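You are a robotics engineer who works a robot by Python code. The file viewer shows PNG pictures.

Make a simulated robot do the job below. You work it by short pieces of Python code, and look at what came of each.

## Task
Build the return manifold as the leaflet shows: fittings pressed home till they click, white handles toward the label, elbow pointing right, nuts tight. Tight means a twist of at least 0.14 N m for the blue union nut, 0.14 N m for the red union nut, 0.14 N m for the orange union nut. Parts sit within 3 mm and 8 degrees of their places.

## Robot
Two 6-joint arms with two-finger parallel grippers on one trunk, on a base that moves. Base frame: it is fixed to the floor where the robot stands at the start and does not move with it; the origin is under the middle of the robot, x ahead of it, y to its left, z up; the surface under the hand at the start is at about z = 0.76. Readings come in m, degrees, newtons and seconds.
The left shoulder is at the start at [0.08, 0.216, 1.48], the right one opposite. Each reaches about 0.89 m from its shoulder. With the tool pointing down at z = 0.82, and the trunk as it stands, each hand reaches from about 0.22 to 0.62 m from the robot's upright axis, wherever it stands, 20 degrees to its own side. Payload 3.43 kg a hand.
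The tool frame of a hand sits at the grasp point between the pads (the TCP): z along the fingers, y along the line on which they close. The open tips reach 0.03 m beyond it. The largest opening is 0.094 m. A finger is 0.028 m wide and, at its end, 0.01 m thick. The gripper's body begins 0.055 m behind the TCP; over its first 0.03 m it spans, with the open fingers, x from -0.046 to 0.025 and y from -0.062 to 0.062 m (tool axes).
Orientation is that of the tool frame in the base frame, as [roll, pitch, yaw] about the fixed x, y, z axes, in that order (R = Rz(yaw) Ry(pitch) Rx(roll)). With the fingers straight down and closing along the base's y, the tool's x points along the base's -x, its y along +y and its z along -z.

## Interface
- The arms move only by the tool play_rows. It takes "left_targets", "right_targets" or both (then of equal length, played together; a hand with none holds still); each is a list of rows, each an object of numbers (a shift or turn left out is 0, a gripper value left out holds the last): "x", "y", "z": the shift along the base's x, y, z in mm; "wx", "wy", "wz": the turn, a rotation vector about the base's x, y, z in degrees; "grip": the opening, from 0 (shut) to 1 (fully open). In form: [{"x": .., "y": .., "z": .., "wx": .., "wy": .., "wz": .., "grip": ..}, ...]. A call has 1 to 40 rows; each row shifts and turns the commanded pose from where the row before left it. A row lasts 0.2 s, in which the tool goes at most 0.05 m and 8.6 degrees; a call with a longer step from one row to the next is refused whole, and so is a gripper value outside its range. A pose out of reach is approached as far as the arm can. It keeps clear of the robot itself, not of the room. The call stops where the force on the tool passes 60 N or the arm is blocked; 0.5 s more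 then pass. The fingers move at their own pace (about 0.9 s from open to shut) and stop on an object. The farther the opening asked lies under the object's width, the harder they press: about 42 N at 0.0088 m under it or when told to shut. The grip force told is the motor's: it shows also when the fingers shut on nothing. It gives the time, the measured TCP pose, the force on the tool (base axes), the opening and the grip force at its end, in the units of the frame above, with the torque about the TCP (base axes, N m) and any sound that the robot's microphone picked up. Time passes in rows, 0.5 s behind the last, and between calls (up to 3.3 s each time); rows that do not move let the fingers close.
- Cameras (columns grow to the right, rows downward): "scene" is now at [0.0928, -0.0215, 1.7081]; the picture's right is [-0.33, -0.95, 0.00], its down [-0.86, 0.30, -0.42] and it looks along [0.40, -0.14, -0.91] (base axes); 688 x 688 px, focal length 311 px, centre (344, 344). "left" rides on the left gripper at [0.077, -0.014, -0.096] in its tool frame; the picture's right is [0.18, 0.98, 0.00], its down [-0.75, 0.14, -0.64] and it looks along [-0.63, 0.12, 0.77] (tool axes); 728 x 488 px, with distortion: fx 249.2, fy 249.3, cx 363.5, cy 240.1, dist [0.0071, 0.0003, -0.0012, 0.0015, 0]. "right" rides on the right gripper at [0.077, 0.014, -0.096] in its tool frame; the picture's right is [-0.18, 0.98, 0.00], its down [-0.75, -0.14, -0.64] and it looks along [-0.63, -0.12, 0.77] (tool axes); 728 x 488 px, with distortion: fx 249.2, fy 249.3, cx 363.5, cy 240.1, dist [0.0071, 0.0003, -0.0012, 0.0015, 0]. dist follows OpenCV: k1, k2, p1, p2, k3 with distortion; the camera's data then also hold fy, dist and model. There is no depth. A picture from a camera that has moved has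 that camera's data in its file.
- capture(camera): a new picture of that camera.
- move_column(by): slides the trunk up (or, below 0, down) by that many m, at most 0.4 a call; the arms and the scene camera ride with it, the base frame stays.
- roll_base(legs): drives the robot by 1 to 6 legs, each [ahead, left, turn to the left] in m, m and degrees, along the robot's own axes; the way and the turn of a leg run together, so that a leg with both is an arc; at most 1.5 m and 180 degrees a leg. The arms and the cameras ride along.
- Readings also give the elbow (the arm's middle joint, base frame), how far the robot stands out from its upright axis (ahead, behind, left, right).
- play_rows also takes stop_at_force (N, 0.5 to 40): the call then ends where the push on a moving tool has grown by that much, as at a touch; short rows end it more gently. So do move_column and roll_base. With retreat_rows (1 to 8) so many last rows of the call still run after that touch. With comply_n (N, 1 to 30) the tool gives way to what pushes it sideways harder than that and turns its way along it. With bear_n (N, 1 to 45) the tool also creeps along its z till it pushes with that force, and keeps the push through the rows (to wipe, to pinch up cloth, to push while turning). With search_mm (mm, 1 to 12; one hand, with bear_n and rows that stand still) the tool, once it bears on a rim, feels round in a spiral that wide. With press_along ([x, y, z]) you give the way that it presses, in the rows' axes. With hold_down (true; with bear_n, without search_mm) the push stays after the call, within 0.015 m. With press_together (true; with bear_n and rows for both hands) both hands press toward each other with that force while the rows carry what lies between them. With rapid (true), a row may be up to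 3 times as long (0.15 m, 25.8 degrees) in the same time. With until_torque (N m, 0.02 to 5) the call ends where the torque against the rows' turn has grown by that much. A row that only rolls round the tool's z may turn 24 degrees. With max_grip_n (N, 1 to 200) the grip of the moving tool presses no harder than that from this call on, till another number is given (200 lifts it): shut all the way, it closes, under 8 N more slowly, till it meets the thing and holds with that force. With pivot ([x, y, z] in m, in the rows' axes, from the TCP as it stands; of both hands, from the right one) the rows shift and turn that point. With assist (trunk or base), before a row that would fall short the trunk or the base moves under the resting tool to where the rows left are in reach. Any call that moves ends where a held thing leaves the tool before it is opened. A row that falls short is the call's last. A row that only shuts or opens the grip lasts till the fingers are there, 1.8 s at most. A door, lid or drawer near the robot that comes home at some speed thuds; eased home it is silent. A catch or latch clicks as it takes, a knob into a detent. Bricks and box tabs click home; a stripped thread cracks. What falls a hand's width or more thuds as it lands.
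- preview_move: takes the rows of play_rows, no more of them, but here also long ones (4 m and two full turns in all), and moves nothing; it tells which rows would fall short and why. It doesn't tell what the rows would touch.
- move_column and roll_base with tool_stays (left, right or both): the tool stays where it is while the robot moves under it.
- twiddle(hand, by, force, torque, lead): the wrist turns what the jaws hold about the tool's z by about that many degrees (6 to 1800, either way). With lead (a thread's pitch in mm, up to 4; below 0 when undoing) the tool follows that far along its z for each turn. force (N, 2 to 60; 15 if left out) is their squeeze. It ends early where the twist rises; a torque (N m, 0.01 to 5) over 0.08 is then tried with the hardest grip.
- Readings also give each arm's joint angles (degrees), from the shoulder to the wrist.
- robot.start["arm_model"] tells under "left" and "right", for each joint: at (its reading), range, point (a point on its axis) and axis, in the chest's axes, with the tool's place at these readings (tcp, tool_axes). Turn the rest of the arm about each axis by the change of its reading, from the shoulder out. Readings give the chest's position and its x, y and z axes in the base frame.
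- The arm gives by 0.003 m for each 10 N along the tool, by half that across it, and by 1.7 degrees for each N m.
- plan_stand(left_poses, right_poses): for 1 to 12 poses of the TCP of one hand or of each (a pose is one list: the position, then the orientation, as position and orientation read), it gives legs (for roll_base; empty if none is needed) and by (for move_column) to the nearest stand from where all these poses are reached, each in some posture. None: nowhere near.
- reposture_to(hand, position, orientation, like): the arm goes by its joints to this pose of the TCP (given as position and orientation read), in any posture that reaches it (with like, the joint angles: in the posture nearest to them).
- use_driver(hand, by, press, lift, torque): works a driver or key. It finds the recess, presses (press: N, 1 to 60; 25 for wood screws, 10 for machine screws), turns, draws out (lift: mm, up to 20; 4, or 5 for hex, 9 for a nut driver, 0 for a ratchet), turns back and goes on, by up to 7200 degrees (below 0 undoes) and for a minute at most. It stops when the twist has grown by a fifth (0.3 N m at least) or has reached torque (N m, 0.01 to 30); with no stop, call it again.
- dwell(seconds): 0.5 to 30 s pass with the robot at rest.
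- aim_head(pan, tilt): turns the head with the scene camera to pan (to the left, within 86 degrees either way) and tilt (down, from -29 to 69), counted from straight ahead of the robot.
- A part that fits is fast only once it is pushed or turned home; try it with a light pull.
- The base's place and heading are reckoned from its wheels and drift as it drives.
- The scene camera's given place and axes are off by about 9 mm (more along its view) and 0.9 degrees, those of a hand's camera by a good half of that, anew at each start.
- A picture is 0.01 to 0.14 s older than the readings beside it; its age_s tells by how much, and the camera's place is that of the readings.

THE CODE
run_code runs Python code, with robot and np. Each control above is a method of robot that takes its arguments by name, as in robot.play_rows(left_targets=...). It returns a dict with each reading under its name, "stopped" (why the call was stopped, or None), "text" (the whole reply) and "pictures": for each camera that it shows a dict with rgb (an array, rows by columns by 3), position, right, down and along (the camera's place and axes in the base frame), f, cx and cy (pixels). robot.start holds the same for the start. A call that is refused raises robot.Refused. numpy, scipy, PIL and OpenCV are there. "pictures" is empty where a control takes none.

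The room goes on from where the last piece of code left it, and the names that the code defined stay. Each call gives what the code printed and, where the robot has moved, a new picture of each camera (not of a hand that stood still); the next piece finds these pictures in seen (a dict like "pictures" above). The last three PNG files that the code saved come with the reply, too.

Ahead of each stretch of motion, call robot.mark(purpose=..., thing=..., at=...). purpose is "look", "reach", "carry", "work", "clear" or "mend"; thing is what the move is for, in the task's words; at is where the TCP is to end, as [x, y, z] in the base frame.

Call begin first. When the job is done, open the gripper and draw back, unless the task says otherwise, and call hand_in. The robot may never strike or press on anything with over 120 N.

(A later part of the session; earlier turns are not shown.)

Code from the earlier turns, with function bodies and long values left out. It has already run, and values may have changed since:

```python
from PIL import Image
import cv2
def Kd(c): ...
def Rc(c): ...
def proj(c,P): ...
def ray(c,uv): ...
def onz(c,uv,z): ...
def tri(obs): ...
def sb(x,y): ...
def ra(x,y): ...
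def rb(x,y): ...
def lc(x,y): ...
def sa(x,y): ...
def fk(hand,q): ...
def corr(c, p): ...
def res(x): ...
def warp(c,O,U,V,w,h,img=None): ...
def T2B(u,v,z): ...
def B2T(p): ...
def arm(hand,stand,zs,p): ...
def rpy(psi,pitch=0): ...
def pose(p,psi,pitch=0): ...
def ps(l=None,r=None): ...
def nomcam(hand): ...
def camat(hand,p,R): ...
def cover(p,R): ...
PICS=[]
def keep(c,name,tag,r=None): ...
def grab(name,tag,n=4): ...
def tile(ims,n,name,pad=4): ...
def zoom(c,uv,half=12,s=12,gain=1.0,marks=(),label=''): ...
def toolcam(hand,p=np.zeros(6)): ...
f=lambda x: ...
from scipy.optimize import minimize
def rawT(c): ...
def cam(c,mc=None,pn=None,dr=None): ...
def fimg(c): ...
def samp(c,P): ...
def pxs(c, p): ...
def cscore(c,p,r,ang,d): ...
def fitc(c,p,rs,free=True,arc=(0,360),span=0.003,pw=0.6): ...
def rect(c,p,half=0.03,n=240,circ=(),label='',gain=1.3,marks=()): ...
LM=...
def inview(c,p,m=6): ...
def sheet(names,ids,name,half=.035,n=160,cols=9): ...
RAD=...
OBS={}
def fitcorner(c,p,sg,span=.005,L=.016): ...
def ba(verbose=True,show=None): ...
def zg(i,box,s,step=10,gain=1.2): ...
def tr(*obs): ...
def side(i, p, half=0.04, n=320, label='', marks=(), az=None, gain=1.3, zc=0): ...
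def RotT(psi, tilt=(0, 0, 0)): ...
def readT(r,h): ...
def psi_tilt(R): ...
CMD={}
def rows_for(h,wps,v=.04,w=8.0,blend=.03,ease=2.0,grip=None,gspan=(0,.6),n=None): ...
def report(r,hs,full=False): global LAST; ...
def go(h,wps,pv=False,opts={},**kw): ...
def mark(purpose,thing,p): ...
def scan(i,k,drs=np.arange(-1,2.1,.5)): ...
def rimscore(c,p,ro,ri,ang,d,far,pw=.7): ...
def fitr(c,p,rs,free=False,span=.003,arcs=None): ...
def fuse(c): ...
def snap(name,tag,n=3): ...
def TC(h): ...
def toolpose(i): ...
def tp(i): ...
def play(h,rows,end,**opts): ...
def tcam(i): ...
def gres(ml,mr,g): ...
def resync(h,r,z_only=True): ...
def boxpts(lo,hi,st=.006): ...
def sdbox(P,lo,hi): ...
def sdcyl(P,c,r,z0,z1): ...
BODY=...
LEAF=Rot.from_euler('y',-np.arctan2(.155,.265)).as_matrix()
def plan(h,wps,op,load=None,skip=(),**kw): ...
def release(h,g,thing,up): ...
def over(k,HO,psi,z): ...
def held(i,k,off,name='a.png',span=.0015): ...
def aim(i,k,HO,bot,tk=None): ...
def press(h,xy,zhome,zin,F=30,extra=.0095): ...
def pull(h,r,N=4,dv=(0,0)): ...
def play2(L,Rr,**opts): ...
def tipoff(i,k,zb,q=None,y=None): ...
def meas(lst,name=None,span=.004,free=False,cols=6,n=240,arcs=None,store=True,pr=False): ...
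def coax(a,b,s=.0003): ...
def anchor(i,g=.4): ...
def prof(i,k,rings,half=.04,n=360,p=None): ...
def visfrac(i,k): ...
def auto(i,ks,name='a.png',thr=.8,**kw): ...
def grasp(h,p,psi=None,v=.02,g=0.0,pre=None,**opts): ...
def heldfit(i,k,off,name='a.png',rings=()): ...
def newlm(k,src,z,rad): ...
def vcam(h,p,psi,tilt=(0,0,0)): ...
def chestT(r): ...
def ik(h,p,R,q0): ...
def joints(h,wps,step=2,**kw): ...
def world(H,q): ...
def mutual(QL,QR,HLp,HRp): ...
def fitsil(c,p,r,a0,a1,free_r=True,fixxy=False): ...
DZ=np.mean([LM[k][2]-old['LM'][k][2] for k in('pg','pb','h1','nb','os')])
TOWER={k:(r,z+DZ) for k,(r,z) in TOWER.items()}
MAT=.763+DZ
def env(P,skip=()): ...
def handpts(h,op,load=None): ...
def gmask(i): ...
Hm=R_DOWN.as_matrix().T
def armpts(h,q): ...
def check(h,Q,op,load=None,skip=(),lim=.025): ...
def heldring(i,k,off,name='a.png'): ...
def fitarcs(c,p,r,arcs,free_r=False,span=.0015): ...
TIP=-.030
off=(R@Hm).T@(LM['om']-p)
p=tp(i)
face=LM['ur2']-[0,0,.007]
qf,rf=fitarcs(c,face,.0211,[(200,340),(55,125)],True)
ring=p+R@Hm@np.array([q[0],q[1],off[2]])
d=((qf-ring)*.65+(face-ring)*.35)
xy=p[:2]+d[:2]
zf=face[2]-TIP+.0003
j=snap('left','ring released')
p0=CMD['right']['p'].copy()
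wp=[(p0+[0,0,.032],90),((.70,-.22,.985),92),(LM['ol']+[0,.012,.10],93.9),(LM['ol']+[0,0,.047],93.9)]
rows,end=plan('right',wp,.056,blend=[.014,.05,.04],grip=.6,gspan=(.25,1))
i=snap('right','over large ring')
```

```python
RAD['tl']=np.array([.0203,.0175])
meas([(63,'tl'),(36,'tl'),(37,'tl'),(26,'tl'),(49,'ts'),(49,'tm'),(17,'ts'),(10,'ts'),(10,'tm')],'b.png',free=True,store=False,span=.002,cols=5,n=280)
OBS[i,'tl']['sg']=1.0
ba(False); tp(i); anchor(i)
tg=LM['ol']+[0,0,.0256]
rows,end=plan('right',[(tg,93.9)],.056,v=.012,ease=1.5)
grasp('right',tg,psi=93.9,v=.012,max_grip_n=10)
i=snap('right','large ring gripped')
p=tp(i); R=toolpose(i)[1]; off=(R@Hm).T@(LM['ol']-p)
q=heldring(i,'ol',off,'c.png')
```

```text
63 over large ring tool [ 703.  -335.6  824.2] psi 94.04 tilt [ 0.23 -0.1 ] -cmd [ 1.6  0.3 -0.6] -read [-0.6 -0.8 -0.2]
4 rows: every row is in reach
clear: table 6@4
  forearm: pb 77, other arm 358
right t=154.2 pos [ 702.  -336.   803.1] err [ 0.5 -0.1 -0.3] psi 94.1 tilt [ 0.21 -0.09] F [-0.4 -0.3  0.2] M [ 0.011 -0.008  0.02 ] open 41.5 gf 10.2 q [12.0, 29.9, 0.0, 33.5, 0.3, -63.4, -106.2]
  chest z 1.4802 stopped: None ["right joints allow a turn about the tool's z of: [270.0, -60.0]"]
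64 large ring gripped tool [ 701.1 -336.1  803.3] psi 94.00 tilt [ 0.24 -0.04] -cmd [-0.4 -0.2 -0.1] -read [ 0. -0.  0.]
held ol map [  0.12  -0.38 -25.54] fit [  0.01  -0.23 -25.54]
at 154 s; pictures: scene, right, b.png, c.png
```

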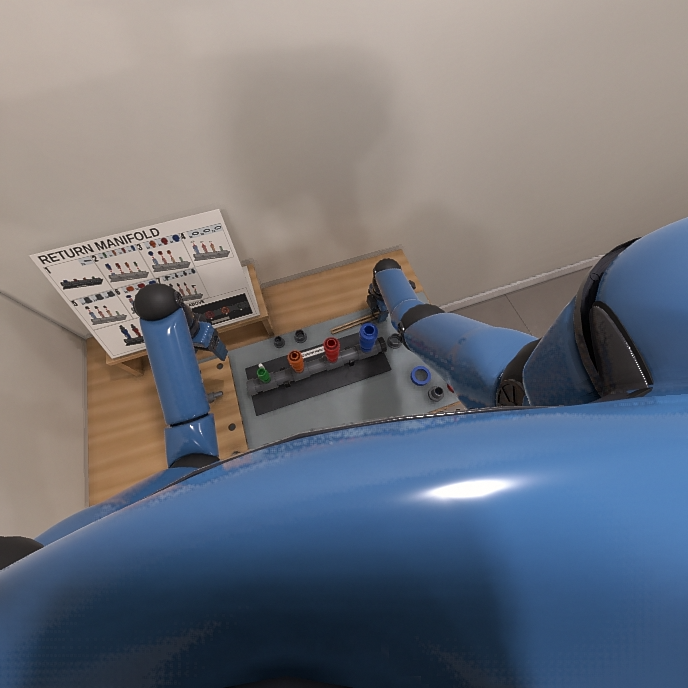

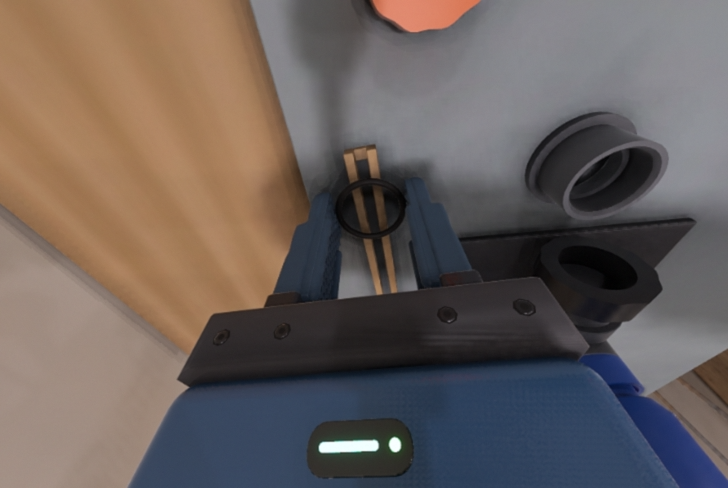

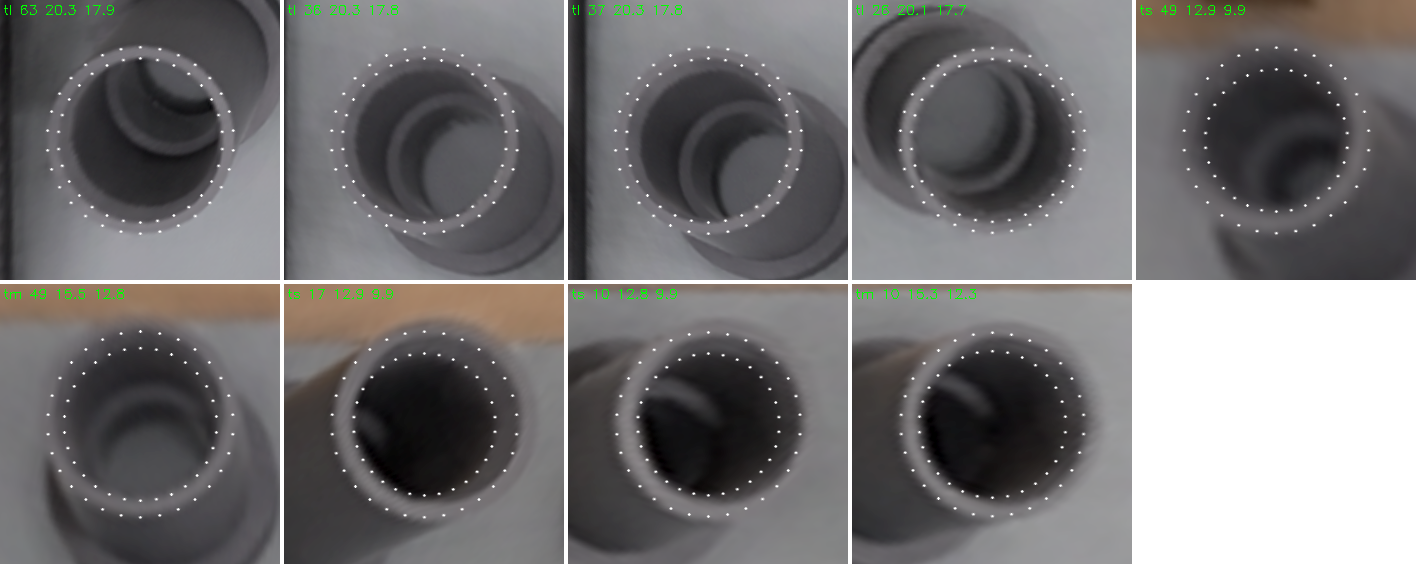

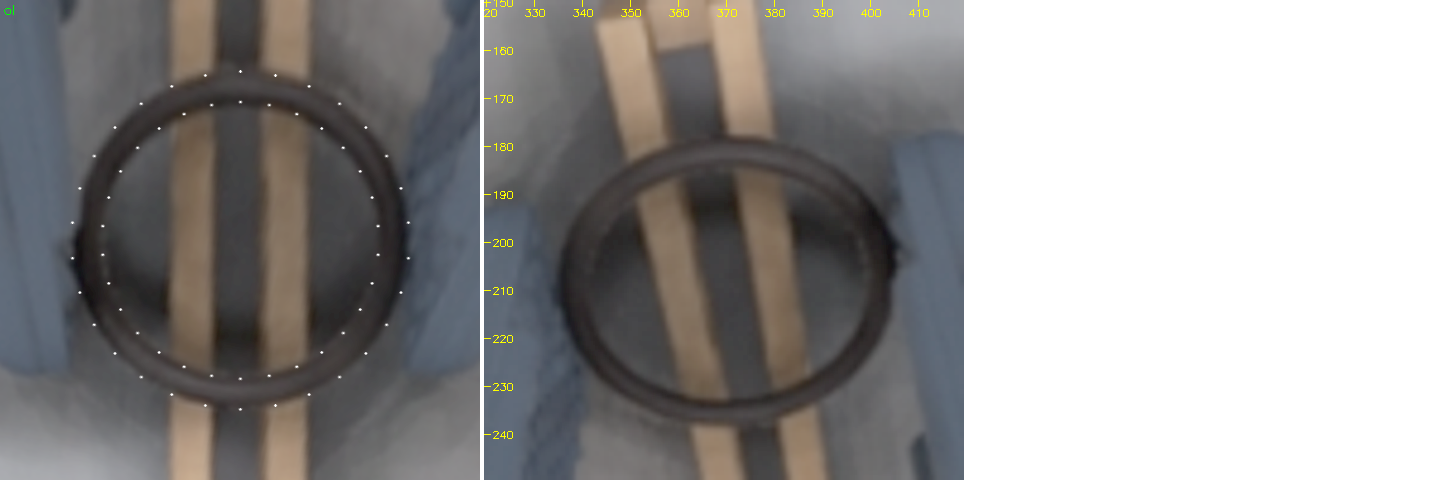

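```python
HO=np.array([(off[0]+q[0])/2,q[1],off[2]]); anchor(i,.2); ig=i
p0=CMD['right']['p'].copy(); zh=LM['ub2'][2]+.007-TIP
wp=[(p0+[0,0,.04],93.9),((.675,-.305,.99),92),(over('ub2',HO,90,zh+.016)+[.012,-.006,0],90),(over('ub2',HO,90,zh),90)]
rows,end=plan('right',wp,.042,load=(.021,-.024,-.028),blend=[.025,.05,.015],v=.035)
mark('carry','large O-ring',over('ub2',HO,90,zh-.014))
play('right',rows,end)
i=snap('right','ring over blue')
q=heldring(i,'ol',off,None)
auto(i,['no','lFR','lNR'],'b.png',thr=.9)
ba(False); p=tp(i) if any(a==i for a,b in OBS) else tp(i); c=cam(i)
face=LM['ub2']-[0,0,.007]
qf,rf=fitarcs(c,face,.0246,[(200,340),(55,125)],True); print('face',(qf-face)*1000,rf)
R=toolpose(i)[1]; ring=p+R@Hm@np.array([q[0],q[1],off[2]]); print('ring',ring*1000,'to face',(qf-ring)*1000,'to map',(face-ring)*1000)
tile([rect(c,qf,.035,500,[(qf,rf)],gain=1.6)],2,'a.png')
```

```text
11 rows: every row is in reach
clear: table 6@0, pb 7@11
  forearm: pb 77, other arm 300
right t=156.9 pos [ 579.3 -241.8  981.7] err [ 0.1 -0.2  0. ] psi 90.1 tilt [ 0.  -0.1] F [0.5 0.6 0.2] M [-0.011  0.008  0.05 ] open 41.5 gf 9.6 q [0.9, -0.3, 0.0, 109.6, 0.0, -109.1, -91.1]
  chest z 1.4802 stopped: None ["right joints allow a turn about the tool's z of: [260.0, -80.0]"]
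held ol map [  0.12  -0.38 -25.54] fit [  0.08  -0.33 -25.54]
lNR/65 [-2.8  1.6]
65 ring over blue tool [ 580.4 -242.8  981.5] psi 90.01 tilt [ 0.01 -0.18] -cmd [ 1.3 -1.2 -0.2] -read [ 1.2 -0.6 -0.1]
face [ 1.3504 -1.8087  0.    ] 0.024385586961297608
ring [ 580.842  -242.6697  955.9593] to face [ -0.1231  -0.6362 -18.2593] to map [ -1.4735   1.1725 -18.2593]
at 157 s; pictures: scene, right, b.png, a.png
```

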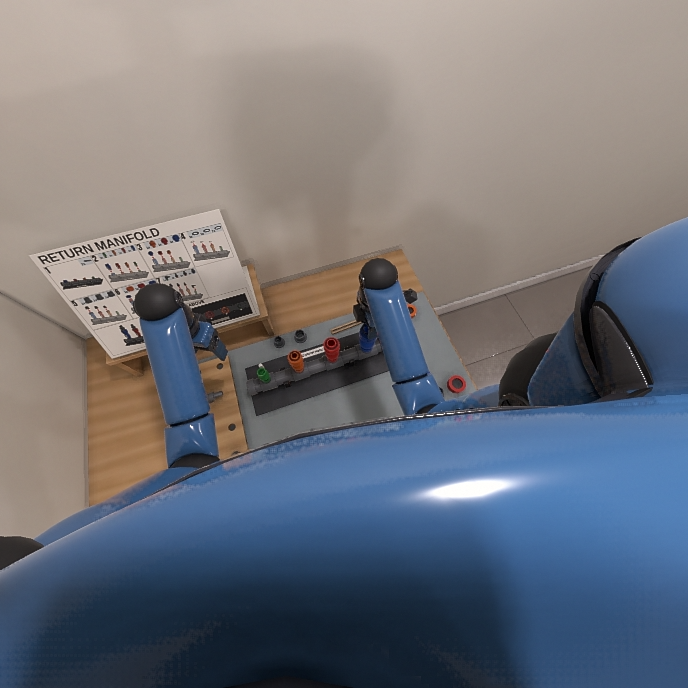

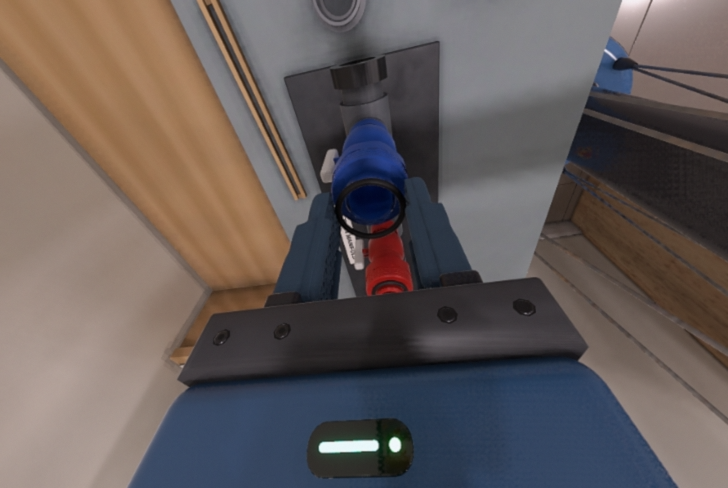

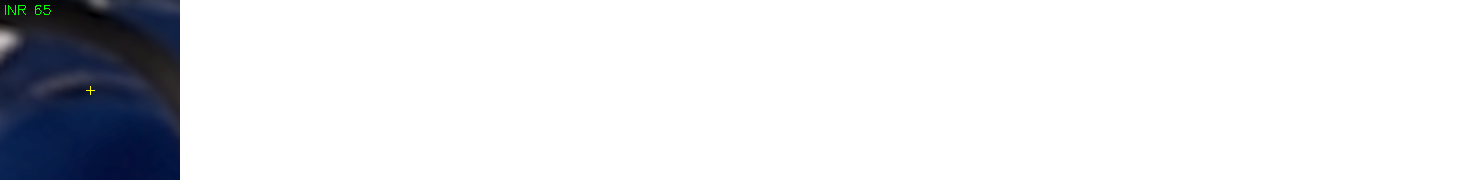

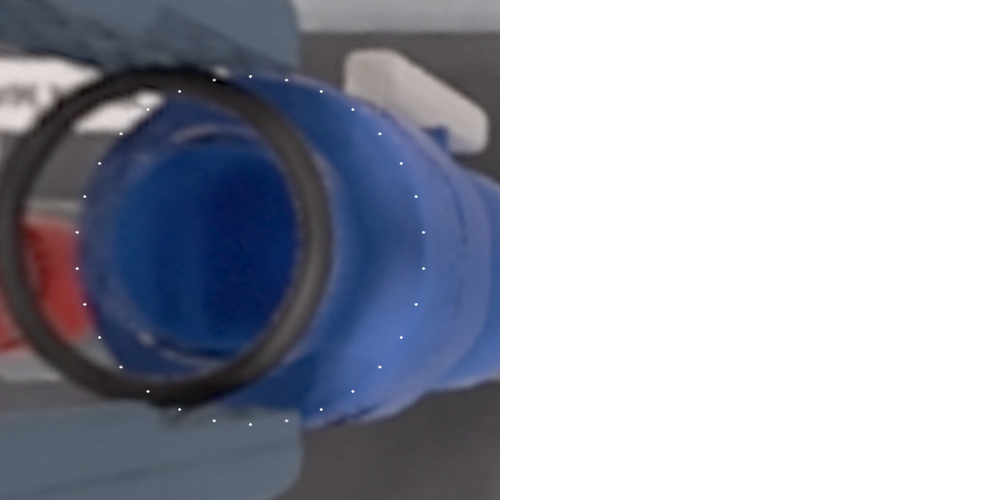

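```python
d=(qf-ring); del OBS[i,'lNR']; PICS[i]['pn']=np.zeros(6); ba(False); p=tp(i); anchor(i)
xy=p[:2]+d[:2]*[1,.8]; zf=face[2]-TIP+.0003; print(xy)
r=go('right',[(np.r_[xy,zf+.008],90),(np.r_[xy,zf],90)],v=.004,blend=.002,ease=1,opts=dict(stop_at_force=3))
i=snap('right','ring on blue'); tp(i)
q=heldring(i,'ol',off,None)
tile([zg(i,(315,150,425,255),5,gain=1.8)],2,'a.png')
```

```text
65 ring over blue tool [ 579.2 -242.2  981.6] psi 90.05 tilt [ 0.04 -0.12] -cmd [ 0.1 -0.6 -0.1] -read [0. 0. 0.]
[ 0.5791 -0.2427]
right t=158.2 pos [ 579.1 -242.1  968.6] err [-0.   0.6  0.6] psi 90.1 tilt [0.1 0. ] F [0.8 1.2 0.8] M [ 0.033 -0.015  0.01 ] open 41.5 gf 10.0 q [1.0, -0.7, 0.0, 107.6, 0.1, -106.8, -91.2]
  chest z 1.4802 stopped: None ["right joints allow a turn about the tool's z of: [260.0, -80.0]"]
66 ring on blue tool [ 579.4 -242.6  969. ] psi 90.09 tilt [ 0.12 -0.07] -cmd [0.3 0.1 1. ] -read [0. 0. 0.]
held ol map [  0.12  -0.38 -25.54] fit [  0.16  -0.29 -25.54]
at 158 s; pictures: scene, right, a.png
```

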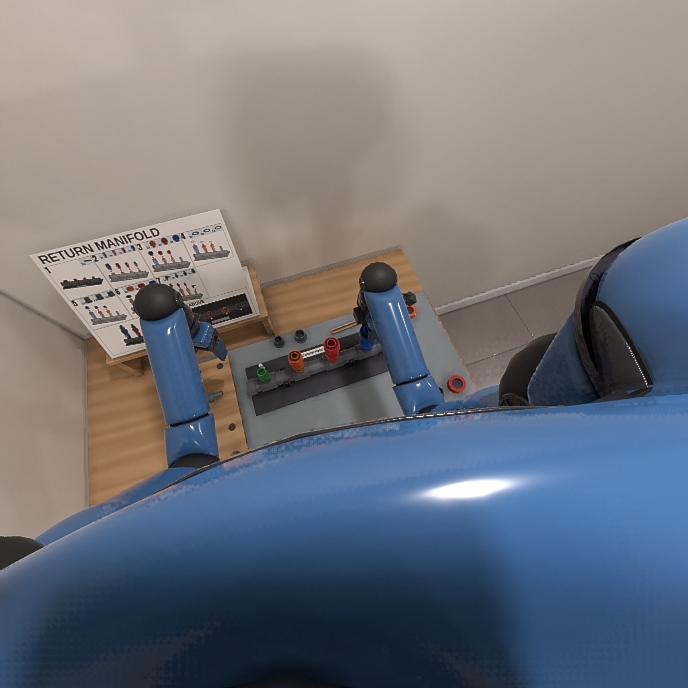

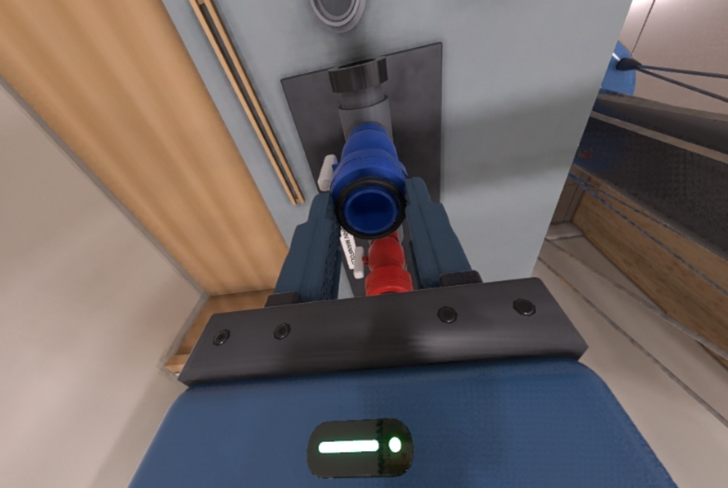

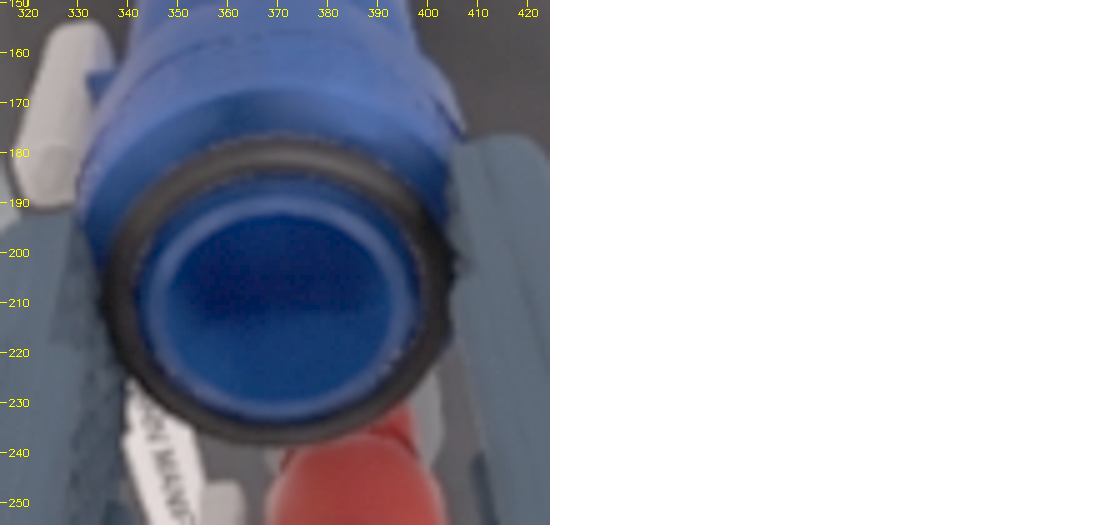

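```python
release('right',.57,'large O-ring',CMD['right']['p']+[0,0,.03])
i=snap('right','ring released')
tile([zg(i,(315,150,425,255),5,gain=1.8)],2,'a.png')
print({k:LM[k].round(4) for k in('ts','tm','tl','no','nr','nb')})
tile([prof(n_,'tl',[(20.3,0),(17.6,0),(19.5,-23),(24,-23),(24,-27)],.04,480) for n_ in(37,63,64)]+[prof(n_,k,[(14,0),(11.5,0),(13.3,-23),(17.5,-23),(17.5,-27)],.03,480) for n_,k in((17,'ts'),(18,'ts'),(49,'ts'))],3,'b.png')
```

```text
right t=159.0 pos [ 579.1 -242.1  968.2] err [-0.   0.6  0.2] psi 90.1 tilt [0.1 0. ] F [0.6 0.4 0. ] M [ 0.033 -0.015  0.   ] open 53.6 gf 0.1 q [1.0, -0.7, 0.0, 107.6, 0.1, -106.8, -91.2]
  chest z 1.4802 stopped: None ["right joints allow a turn about the tool's z of: [260.0, -80.0]"]
{'ts': array([0.7111, 0.0125, 0.7942]), 'tm': array([ 0.707 , -0.0596,  0.7943]), 'tl': array([ 0.5881, -0.3495,  0.7943]), 'no': array([ 0.6733, -0.4383,  0.7889]), 'nr': array([ 0.388 , -0.4699,  0.7893]), 'nb': array([ 0.4494, -0.3768,  0.789 ])}
at 159 s; pictures: scene, right, a.png, b.png
```

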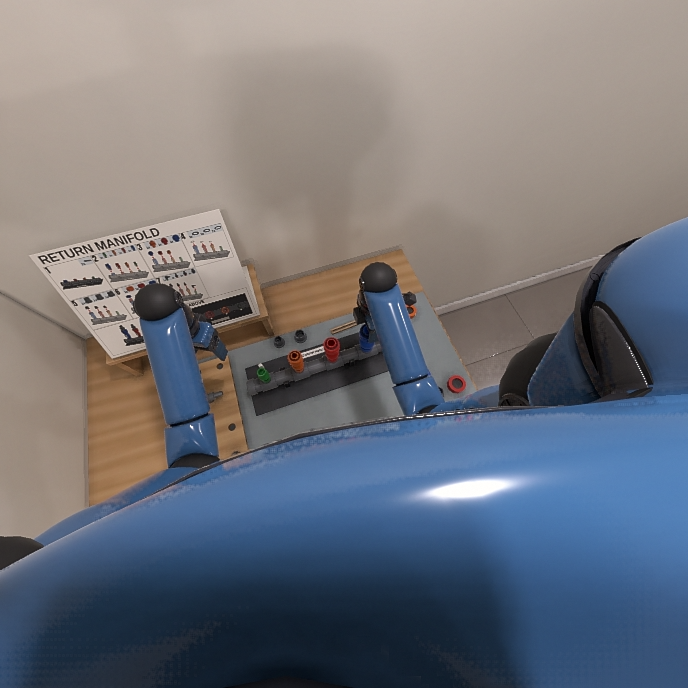

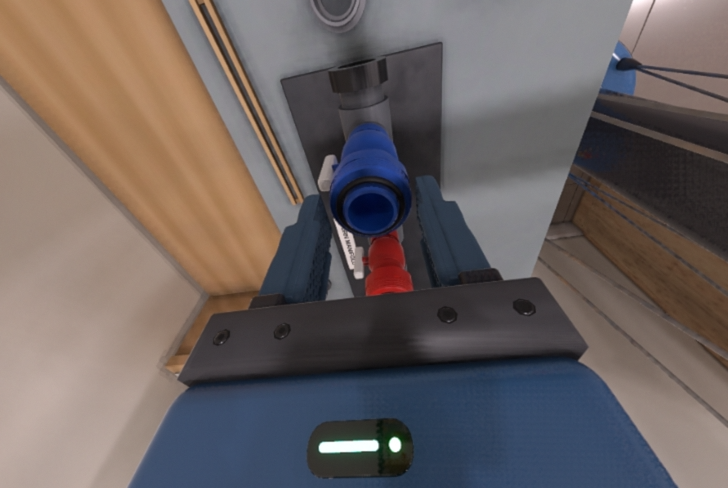

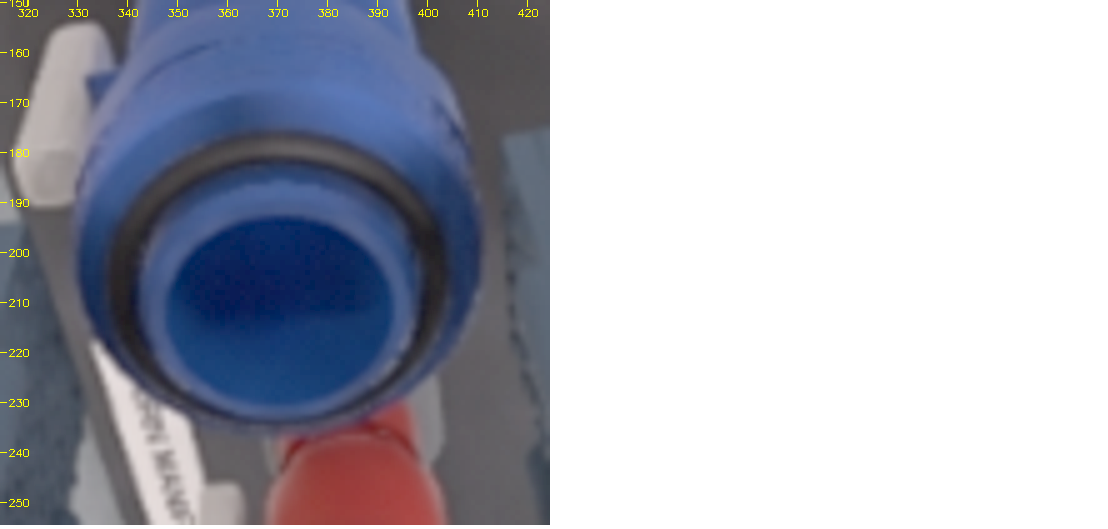

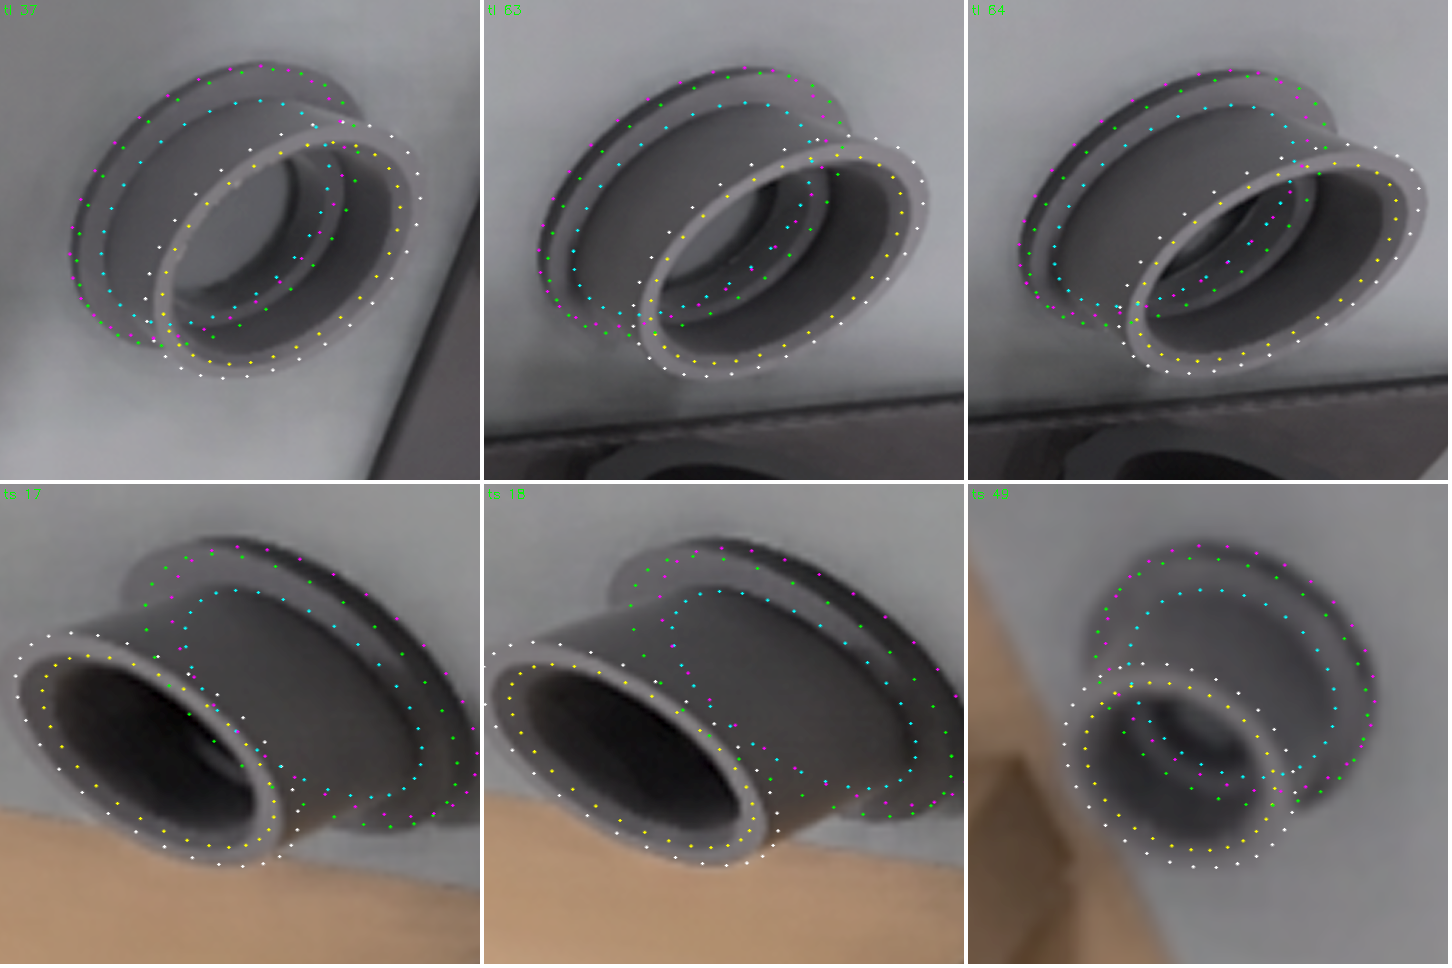

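```python
RAD['ts']=np.array([.0134,.0110]); RAD['tm']=np.array([.0159,.0135]); RAD['tl']=np.array([.0195,.0171])
for k in('ts','tm','tl'): LM[k][2]=.7953
l=[(a,b) for (a,b) in OBS if b in('ts','tm','tl')]+[(17,'ts'),(18,'ts'),(64,'tl')]
def fit_tail(i,k):
    c=cam(i); w=LM[k]-c['position']; a=np.degrees(np.arctan2(w[1],w[0])); p=LM[k]; kk=pxs(c,p); d=.6/kk; ro,ri=RAD[k]
    A=np.radians(np.arange(a-95,a+95,3.)); B=np.radians(np.arange(a+110,a+250,3.)); eB=np.c_[np.cos(B),np.sin(B),0*B]
    def sc(x):
        q=p+[x[0]/kk,x[1]/kk,0]; v,_=samp(c,np.array([q+eB*(ro+d),q+eB*(ro-d),q+eB*(ri+d),q+eB*(ri-d)]))
        return -(np.mean(cscore(c,q,ro,A,d)**.7)+np.mean((v[1]-v[0]+v[2]-v[3]).sum(1))*.8)
    g=np.arange(-4,5)*.5; b=min((sc([x,y]),x,y) for x in g for y in g); x0=np.array(b[1:]); x=minimize(sc,x0,method='Nelder-Mead',options=dict(initial_simplex=np.vstack([x0,x0+.4*np.eye(2)]),xatol=.01,fatol=1e-6)).x
    q=p+[x[0]/kk,x[1]/kk,0]; OBS[i,k]=dict(uv=proj(c,q)[0],sg=.4); return rect(c,q,ro*1.5,160,[(q,ro),(q,ri)],f'{k} {i}')
tile([fit_tail(a,b) for a,b in l],9,'a.png'); ba(show=['ts','tm','tl'])
def crossview(i,j,z,name):
    # picture i looks at the hand of picture j; rectified on the plane z behind that hand's TCP
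    p,R=toolpose(j); Rh=R@Hm; s=.0004; im=warp(cam(i),p+Rh@[.08,.1,z],Rh@[0,-s,0],Rh@[-s,0,0],500,540); im=np.clip(255*(im/255.)**(1/1.8),0,255).astype(np.uint8).copy()
    for x in range(-120,81,20): y=int((80-x)/.4); cv2.line(im,(0,y),(500,y),(255,255,0),1); cv2.putText(im,str(x),(2,y-2),0,.4,(255,255,0))
    for x in range(-80,81,20): X=int((100-x)/.4); cv2.line(im,(X,0),(X,540),(255,255,0),1); cv2.putText(im,str(x),(X+2,12),0,.4,(255,255,0))
    return im
tile([crossview(39,38,.095,''),crossview(38,39,.095,''),crossview(39,38,.06,'')],3,'b.png')
```

```text
chi2 152 / 642 drift [ 2.19  1.72 -0.2 ]
left [-0.45  0.13 -0.19  4.41  6.1  -8.01] [0.04 0.03 0.02 0.13 0.35 0.39]
right [-0.09 -0.18 -0.09 -3.37 -0.5  -4.6 ] [0.05 0.04 0.03 0.15 0.35 0.39]
scene [-0.94  0.28  0.18  6.41  1.14 -4.16] [0.19 0.16 0.08 2.67 3.14 1.1 ]
ts [711.1  12.6 795.4] [0.3 0.3 0.6] | tm [706.9 -59.5 795.5] [0.3 0.3 0.6]
tl [ 588.1 -349.1  795.1] [0.2 0.2 0.6] | 
bad [(2, 'cFL', [-0.9, -0.3]), (49, 'wg', [-1.3, 0.4])]
at 159 s; pictures: a.png, b.png
```

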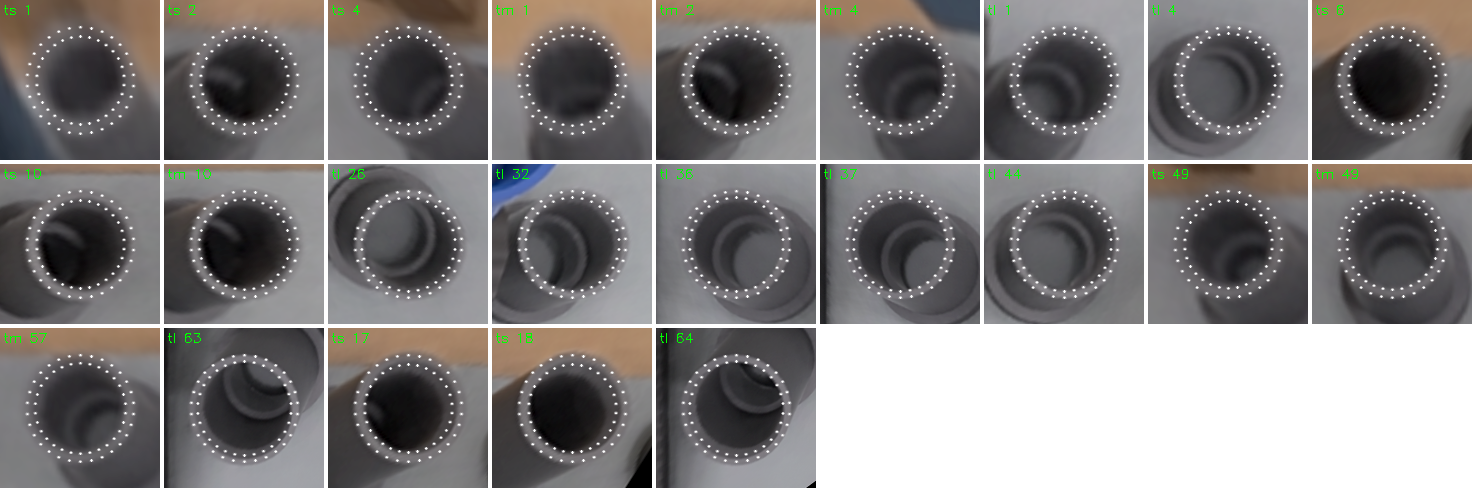

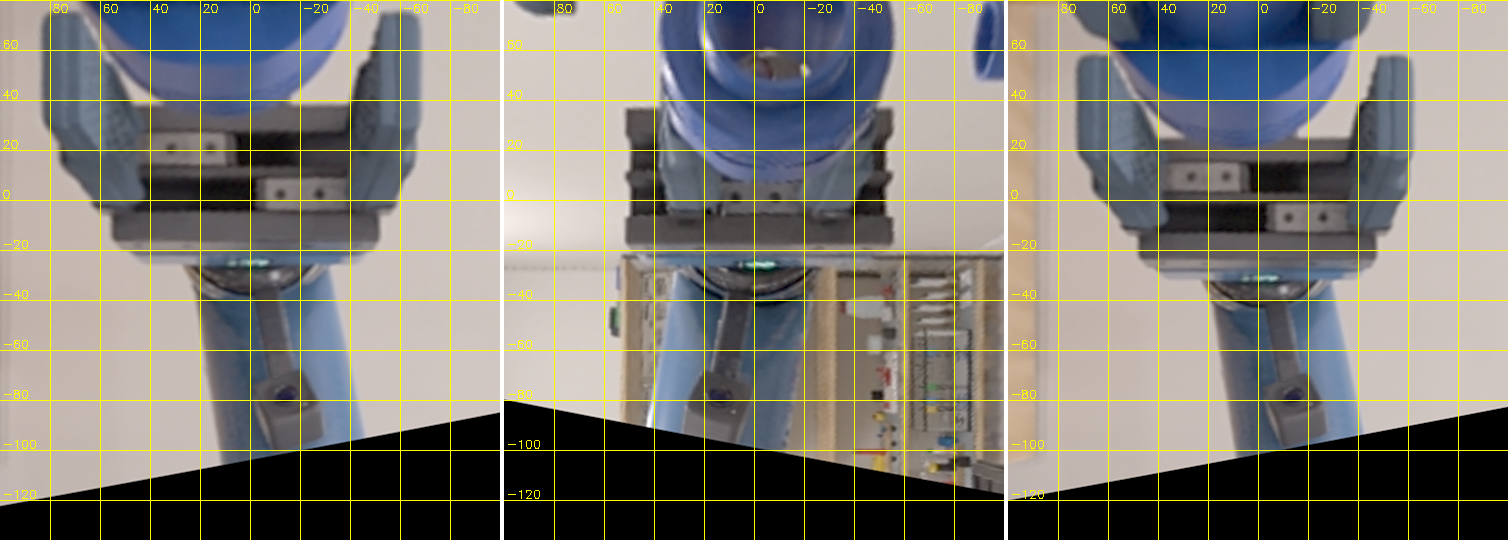

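```python
def handpts(h,op,load=None):
    P=[]
    for s in(1,-1):
        P+=[boxpts((-.0155,op/2,TIP),(.012,op/2+.011,-.008),.004)*[1,s,1],boxpts((-.019,op/2,-.008),(.016,op/2+.018,.058))*[1,s,1]]
    w=max(.054,op/2+.022)
    P+=[boxpts((-.026,-w,.055),(.046,w,.135),.008),boxpts((-.105,-.032,.082),(-.03,.032,.14),.01),boxpts((-.042,-.042,.135),(.042,.042,.25),.02)]
    if load is not None:
        if isinstance(load,np.ndarray): P+=[load]
        else: a=np.radians(np.arange(0,360,20)); P+=[np.c_[load[0]*np.cos(a),load[0]*np.sin(a),0*a+z] for z in np.linspace(load[1],load[2],8)]
    return np.vstack(P)
BODY.update(ts=.0185,tm=.021,tl=.0247)
def tv(psi,th): return (th*np.sin(np.radians(psi)),-th*np.cos(np.radians(psi)))
def fw(psi): return np.array([np.cos(np.radians(psi)),np.sin(np.radians(psi)),0])
PS,THT=45,22
G=LM['ts']-fw(PS)*.007+[0,0,.0125]; ax=RotT(PS,[*tv(PS,THT),0]).apply([0,0,1]); pre=G-ax*.022+[0,0,.016]
p0=CMD['right']['p'].copy()
wp=[(p0+[0,0,.035],90,(0,0)),((.675,-.11,1.0),62,tv(PS,10)),(pre-ax*.06+[0,0,.01],PS+2,tv(PS,THT)),(pre,PS,tv(PS,THT))]
kw=dict(blend=[.014,.05,.03],grip=.45,gspan=(.25,1))
joints('right',wp,blend=kw['blend']); rows,end=plan('right',wp,.053,**kw)
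print('grasp:'); check('right',np.array([np.r_[pre+(G-pre)*t,PS,tv(PS,THT)] for t in np.linspace(0,1,5)]),.042,lim=.04); print(ik('right',G,RotT(PS,[*tv(PS,THT),0]).as_matrix(),[-20,25,0,40,0,-60,-20]))
```

```text
0 [   1.   -1.  108.   -0. -107.  -91.] ; 2 [  -0.    1.  112.    0. -112.  -88.] ; 4 [  -8.    6.  105.    3. -107.  -67.] ; 6 [-14.  11.  96.   6. -98. -47.] ; 8 [-20.  12.  86.   8. -82. -33.] ; 10 [-24.  15.  70.   9. -64. -25.] ; 12 [-24.  19.  56.   9. -55. -25.] ; 
12 rows: every row is in reach
clear: pb -2@0, pr 6@11.5, po 13@12, ts 20@12, tm 22@12, ledge 25@12, legs 25@12
  forearm: po 64, other arm 109
grasp:
clear: po 2@4, ts 3@3.5, table 7@4, pr 7@0, ledge 10@4, tm 11@4, pipe 14@4, legs 16@4, leaflet 28@2.5
  forearm: po 35, other arm 109
(array([-24.4936,  25.406 ,   0.    ,  39.0424,  10.8897, -44.2638, -27.065 ]), np.float64(4.7878367936959876e-14))
at 159 s; pictures: scene
```

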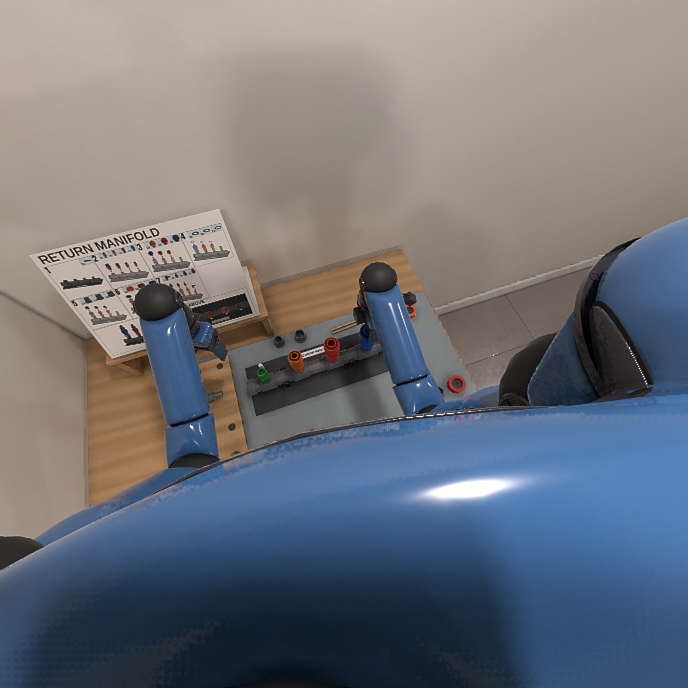

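```python
def env(P,skip=()):
    P0=P-[0,0,DZ]
    D={'table':P[:,2]-MAT,'tray':sdbox(P0,(.37,.18,.7),(.72,.385,.7766)),'ledge':sdbox(P,(.745,.014,.874),(.92,.49,.896)),'legs':sdbox(P,(.748,.02,.7),(.92,.47,.88)),
       'leaflet':sdbox((P-[.749,0,.899])@LEAF.T,(0,.033,-.005),(.01,.447,.30)),'pipe':sdbox(P0,(.552,-.312,.7),(.607,.142,.826))}
    for k,r in BODY.items(): D[k]=sdcyl(P,LM[k],r,.7,LM[k][2])
    if 'el' in BODY: D['el']=np.minimum(D['el'],sdbox(P0,(.578,.213,.79),(.6,.255,.814)))
    for k,(r,z) in TOWER.items(): D[k]=sdcyl(P,LM[k],r,.7,z)
    for k,z,du in(('po',.883,.0255),('pr',.888,.028),('pb',.896,.0325),('pg',.878,.0235)): D[k]=min(D[k].min(),sdcyl(P,LM[k]+[du,0,0],.0075,.84,z).min())
    return {k:np.min(v) for k,v in D.items() if k not in skip}
def handpts(h,op,load=None):
    P=[]; sg=1 if h=='right' else -1
    for s in(1,-1):
        P+=[boxpts((-.0155,op/2,TIP),(.012,op/2+.011,-.008),.004)*[1,s,1],boxpts((-.019,op/2,-.008),(.016,op/2+.018,.058))*[1,s,1]]
    w=max(.054,op/2+.022)
    P+=[boxpts((-.026,-w,.055),(.046,w,.135),.008),boxpts((-.104,-.002,.085),(-.065,.031,.13),.006)*[1,sg,1],boxpts((-.08,-.006,.105),(-.03,.02,.15),.008)*[1,sg,1]]
    a=np.radians(np.arange(0,360,15)); P+=[np.c_[.043*np.cos(a),.043*np.sin(a),0*a+z] for z in np.arange(.135,.25,.015)]
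    if load is not None:
        if isinstance(load,np.ndarray): P+=[load]
        else: P+=[np.c_[load[0]*np.cos(a),load[0]*np.sin(a),0*a+z] for z in np.linspace(load[1],load[2],8)]
    return np.vstack(P)
H=handpts('right',.04); out=[]
for ps_ in range(30,85,5):
    for th in range(16,36,2):
        G=LM['ts']-fw(ps_)*(.007*th/22)+[0,0,.0125]; d=env(world(H,np.r_[G,ps_,tv(ps_,th)]),('ts','table','tm')); k=min(d,key=d.get); out.append((round(d[k]*1000,1),ps_,th,k,{a:round(b*1000) for a,b in d.items() if b<.03}))
for o in sorted(out,key=lambda x:-x[0])[:8]: print(o)
```

```text
(np.float64(11.1), 50, 24, 'ledge', {'ledge': 11, 'legs': 14, 'pipe': 13, 'po': 15, 'pr': 16})
(np.float64(9.4), 55, 24, 'ledge', {'ledge': 9, 'legs': 12, 'pipe': 13, 'po': 17, 'pr': 14})
(np.float64(9.3), 45, 22, 'po', {'ledge': 10, 'legs': 16, 'leaflet': 30, 'pipe': 17, 'po': 9, 'pr': 20})
(np.float64(9.3), 45, 24, 'po', {'ledge': 13, 'legs': 16, 'pipe': 13, 'po': 9, 'pr': 17})
(np.float64(9.3), 60, 26, 'legs', {'ledge': 10, 'legs': 9, 'pipe': 11, 'po': 15, 'pr': 10})
(np.float64(8.3), 45, 26, 'pipe', {'ledge': 16, 'legs': 16, 'pipe': 8, 'po': 9, 'pr': 14})
(np.float64(8.3), 50, 26, 'pipe', {'ledge': 14, 'legs': 14, 'pipe': 8, 'po': 12, 'pr': 13})
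(np.float64(8.3), 55, 26, 'pipe', {'ledge': 12, 'legs': 12, 'pipe': 8, 'po': 13, 'pr': 11})
at 159 s; pictures: none, as the robot has not moved
```

```python
PS,THT=50,24
G=LM['ts']-fw(PS)*.0076+[0,0,.0125]; pre=G+[0,0,.036]
wp=[(p0+[0,0,.04],90,(0,0)),((.675,-.11,1.02),68,tv(PS,8)),(pre+[-.004,-.012,.11],PS+2,tv(PS,THT-3)),(pre,PS,tv(PS,THT))]
kw=dict(blend=[.016,.05,.04],grip=.44,gspan=(.25,1))
rows,end=plan('right',wp,.053,**kw)
check('right',np.array([np.r_[pre+(G-pre)*t,PS,tv(PS,THT)] for t in np.linspace(0,1,5)]),.041,lim=.03)
```

```text
13 rows: every row is in reach
clear: pb -2@0, legs 14@13, ledge 14@10.5, pr 16@12, ts 18@13, po 22@13
  forearm: po 65, other arm 110
clear: ts 2@3, table 7@4, ledge 11@2, pipe 13@4, tm 13@4, legs 14@0, po 15@3, pr 16@0, leaflet 26@2
  forearm: po 36, other arm 114
at 159 s; pictures: scene
```

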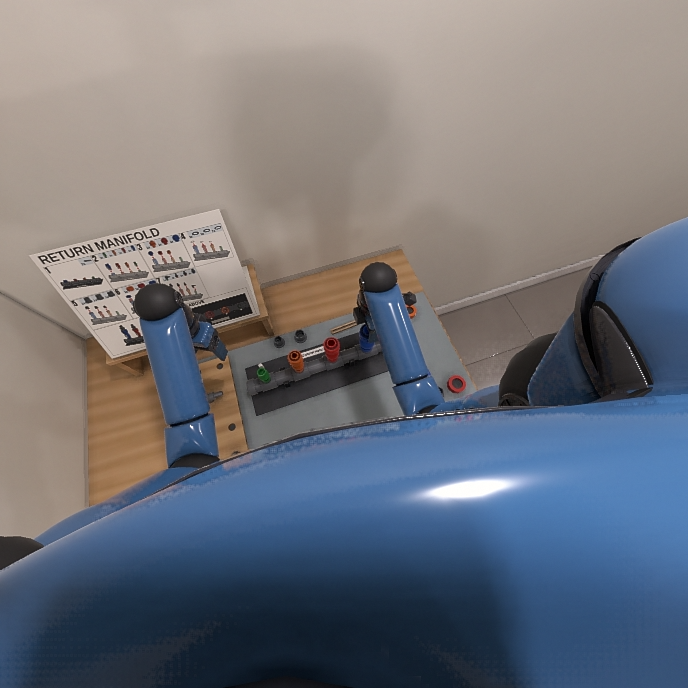

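```python
rows,end,Q=rows_for('right',wp,v=.03,ease=3,**kw)
mark('reach','small union tail',G)
play('right',rows,end)
i=snap('right','over small tail'); tp(i); j=snap('left','over small tail'); PICS[j]['pn']=PICS[47]['pn']
ims=[fit_tail(i,'ts')]
if visfrac(i,'tm')>.9: ims.append(fit_tail(i,'tm'))
tile(ims,4,'b.png'); auto(i,['lFL','lNL'],thr=.9)
Image.fromarray(zg(j,(60,90,360,340),3.5)).save('c.png')
```

```text
right t=163.0 pos [705.6   7.2 845.1] err [-0.6  0.4  1.2] psi 49.6 tilt [ 18.28 -15.55] F [-0.6  0.2  0.1] M [-0.02  -0.003  0.02 ] open 41.6 gf 0.1 q [-23.1, 20.5, 0.0, 54.0, 13.2, -53.7, -32.6]
  chest z 1.4802 stopped: None ["right joints allow a turn about the tool's z of: [200.0, -140.0]"]
68 over small tail tool [706.4   6.6 845.5] psi 49.63 tilt [ 18.34 -15.47] -cmd [ 0.2 -0.1  1.6] -read [-0. -0.  0.]
at 163 s; pictures: scene, right, b.png, c.png
```

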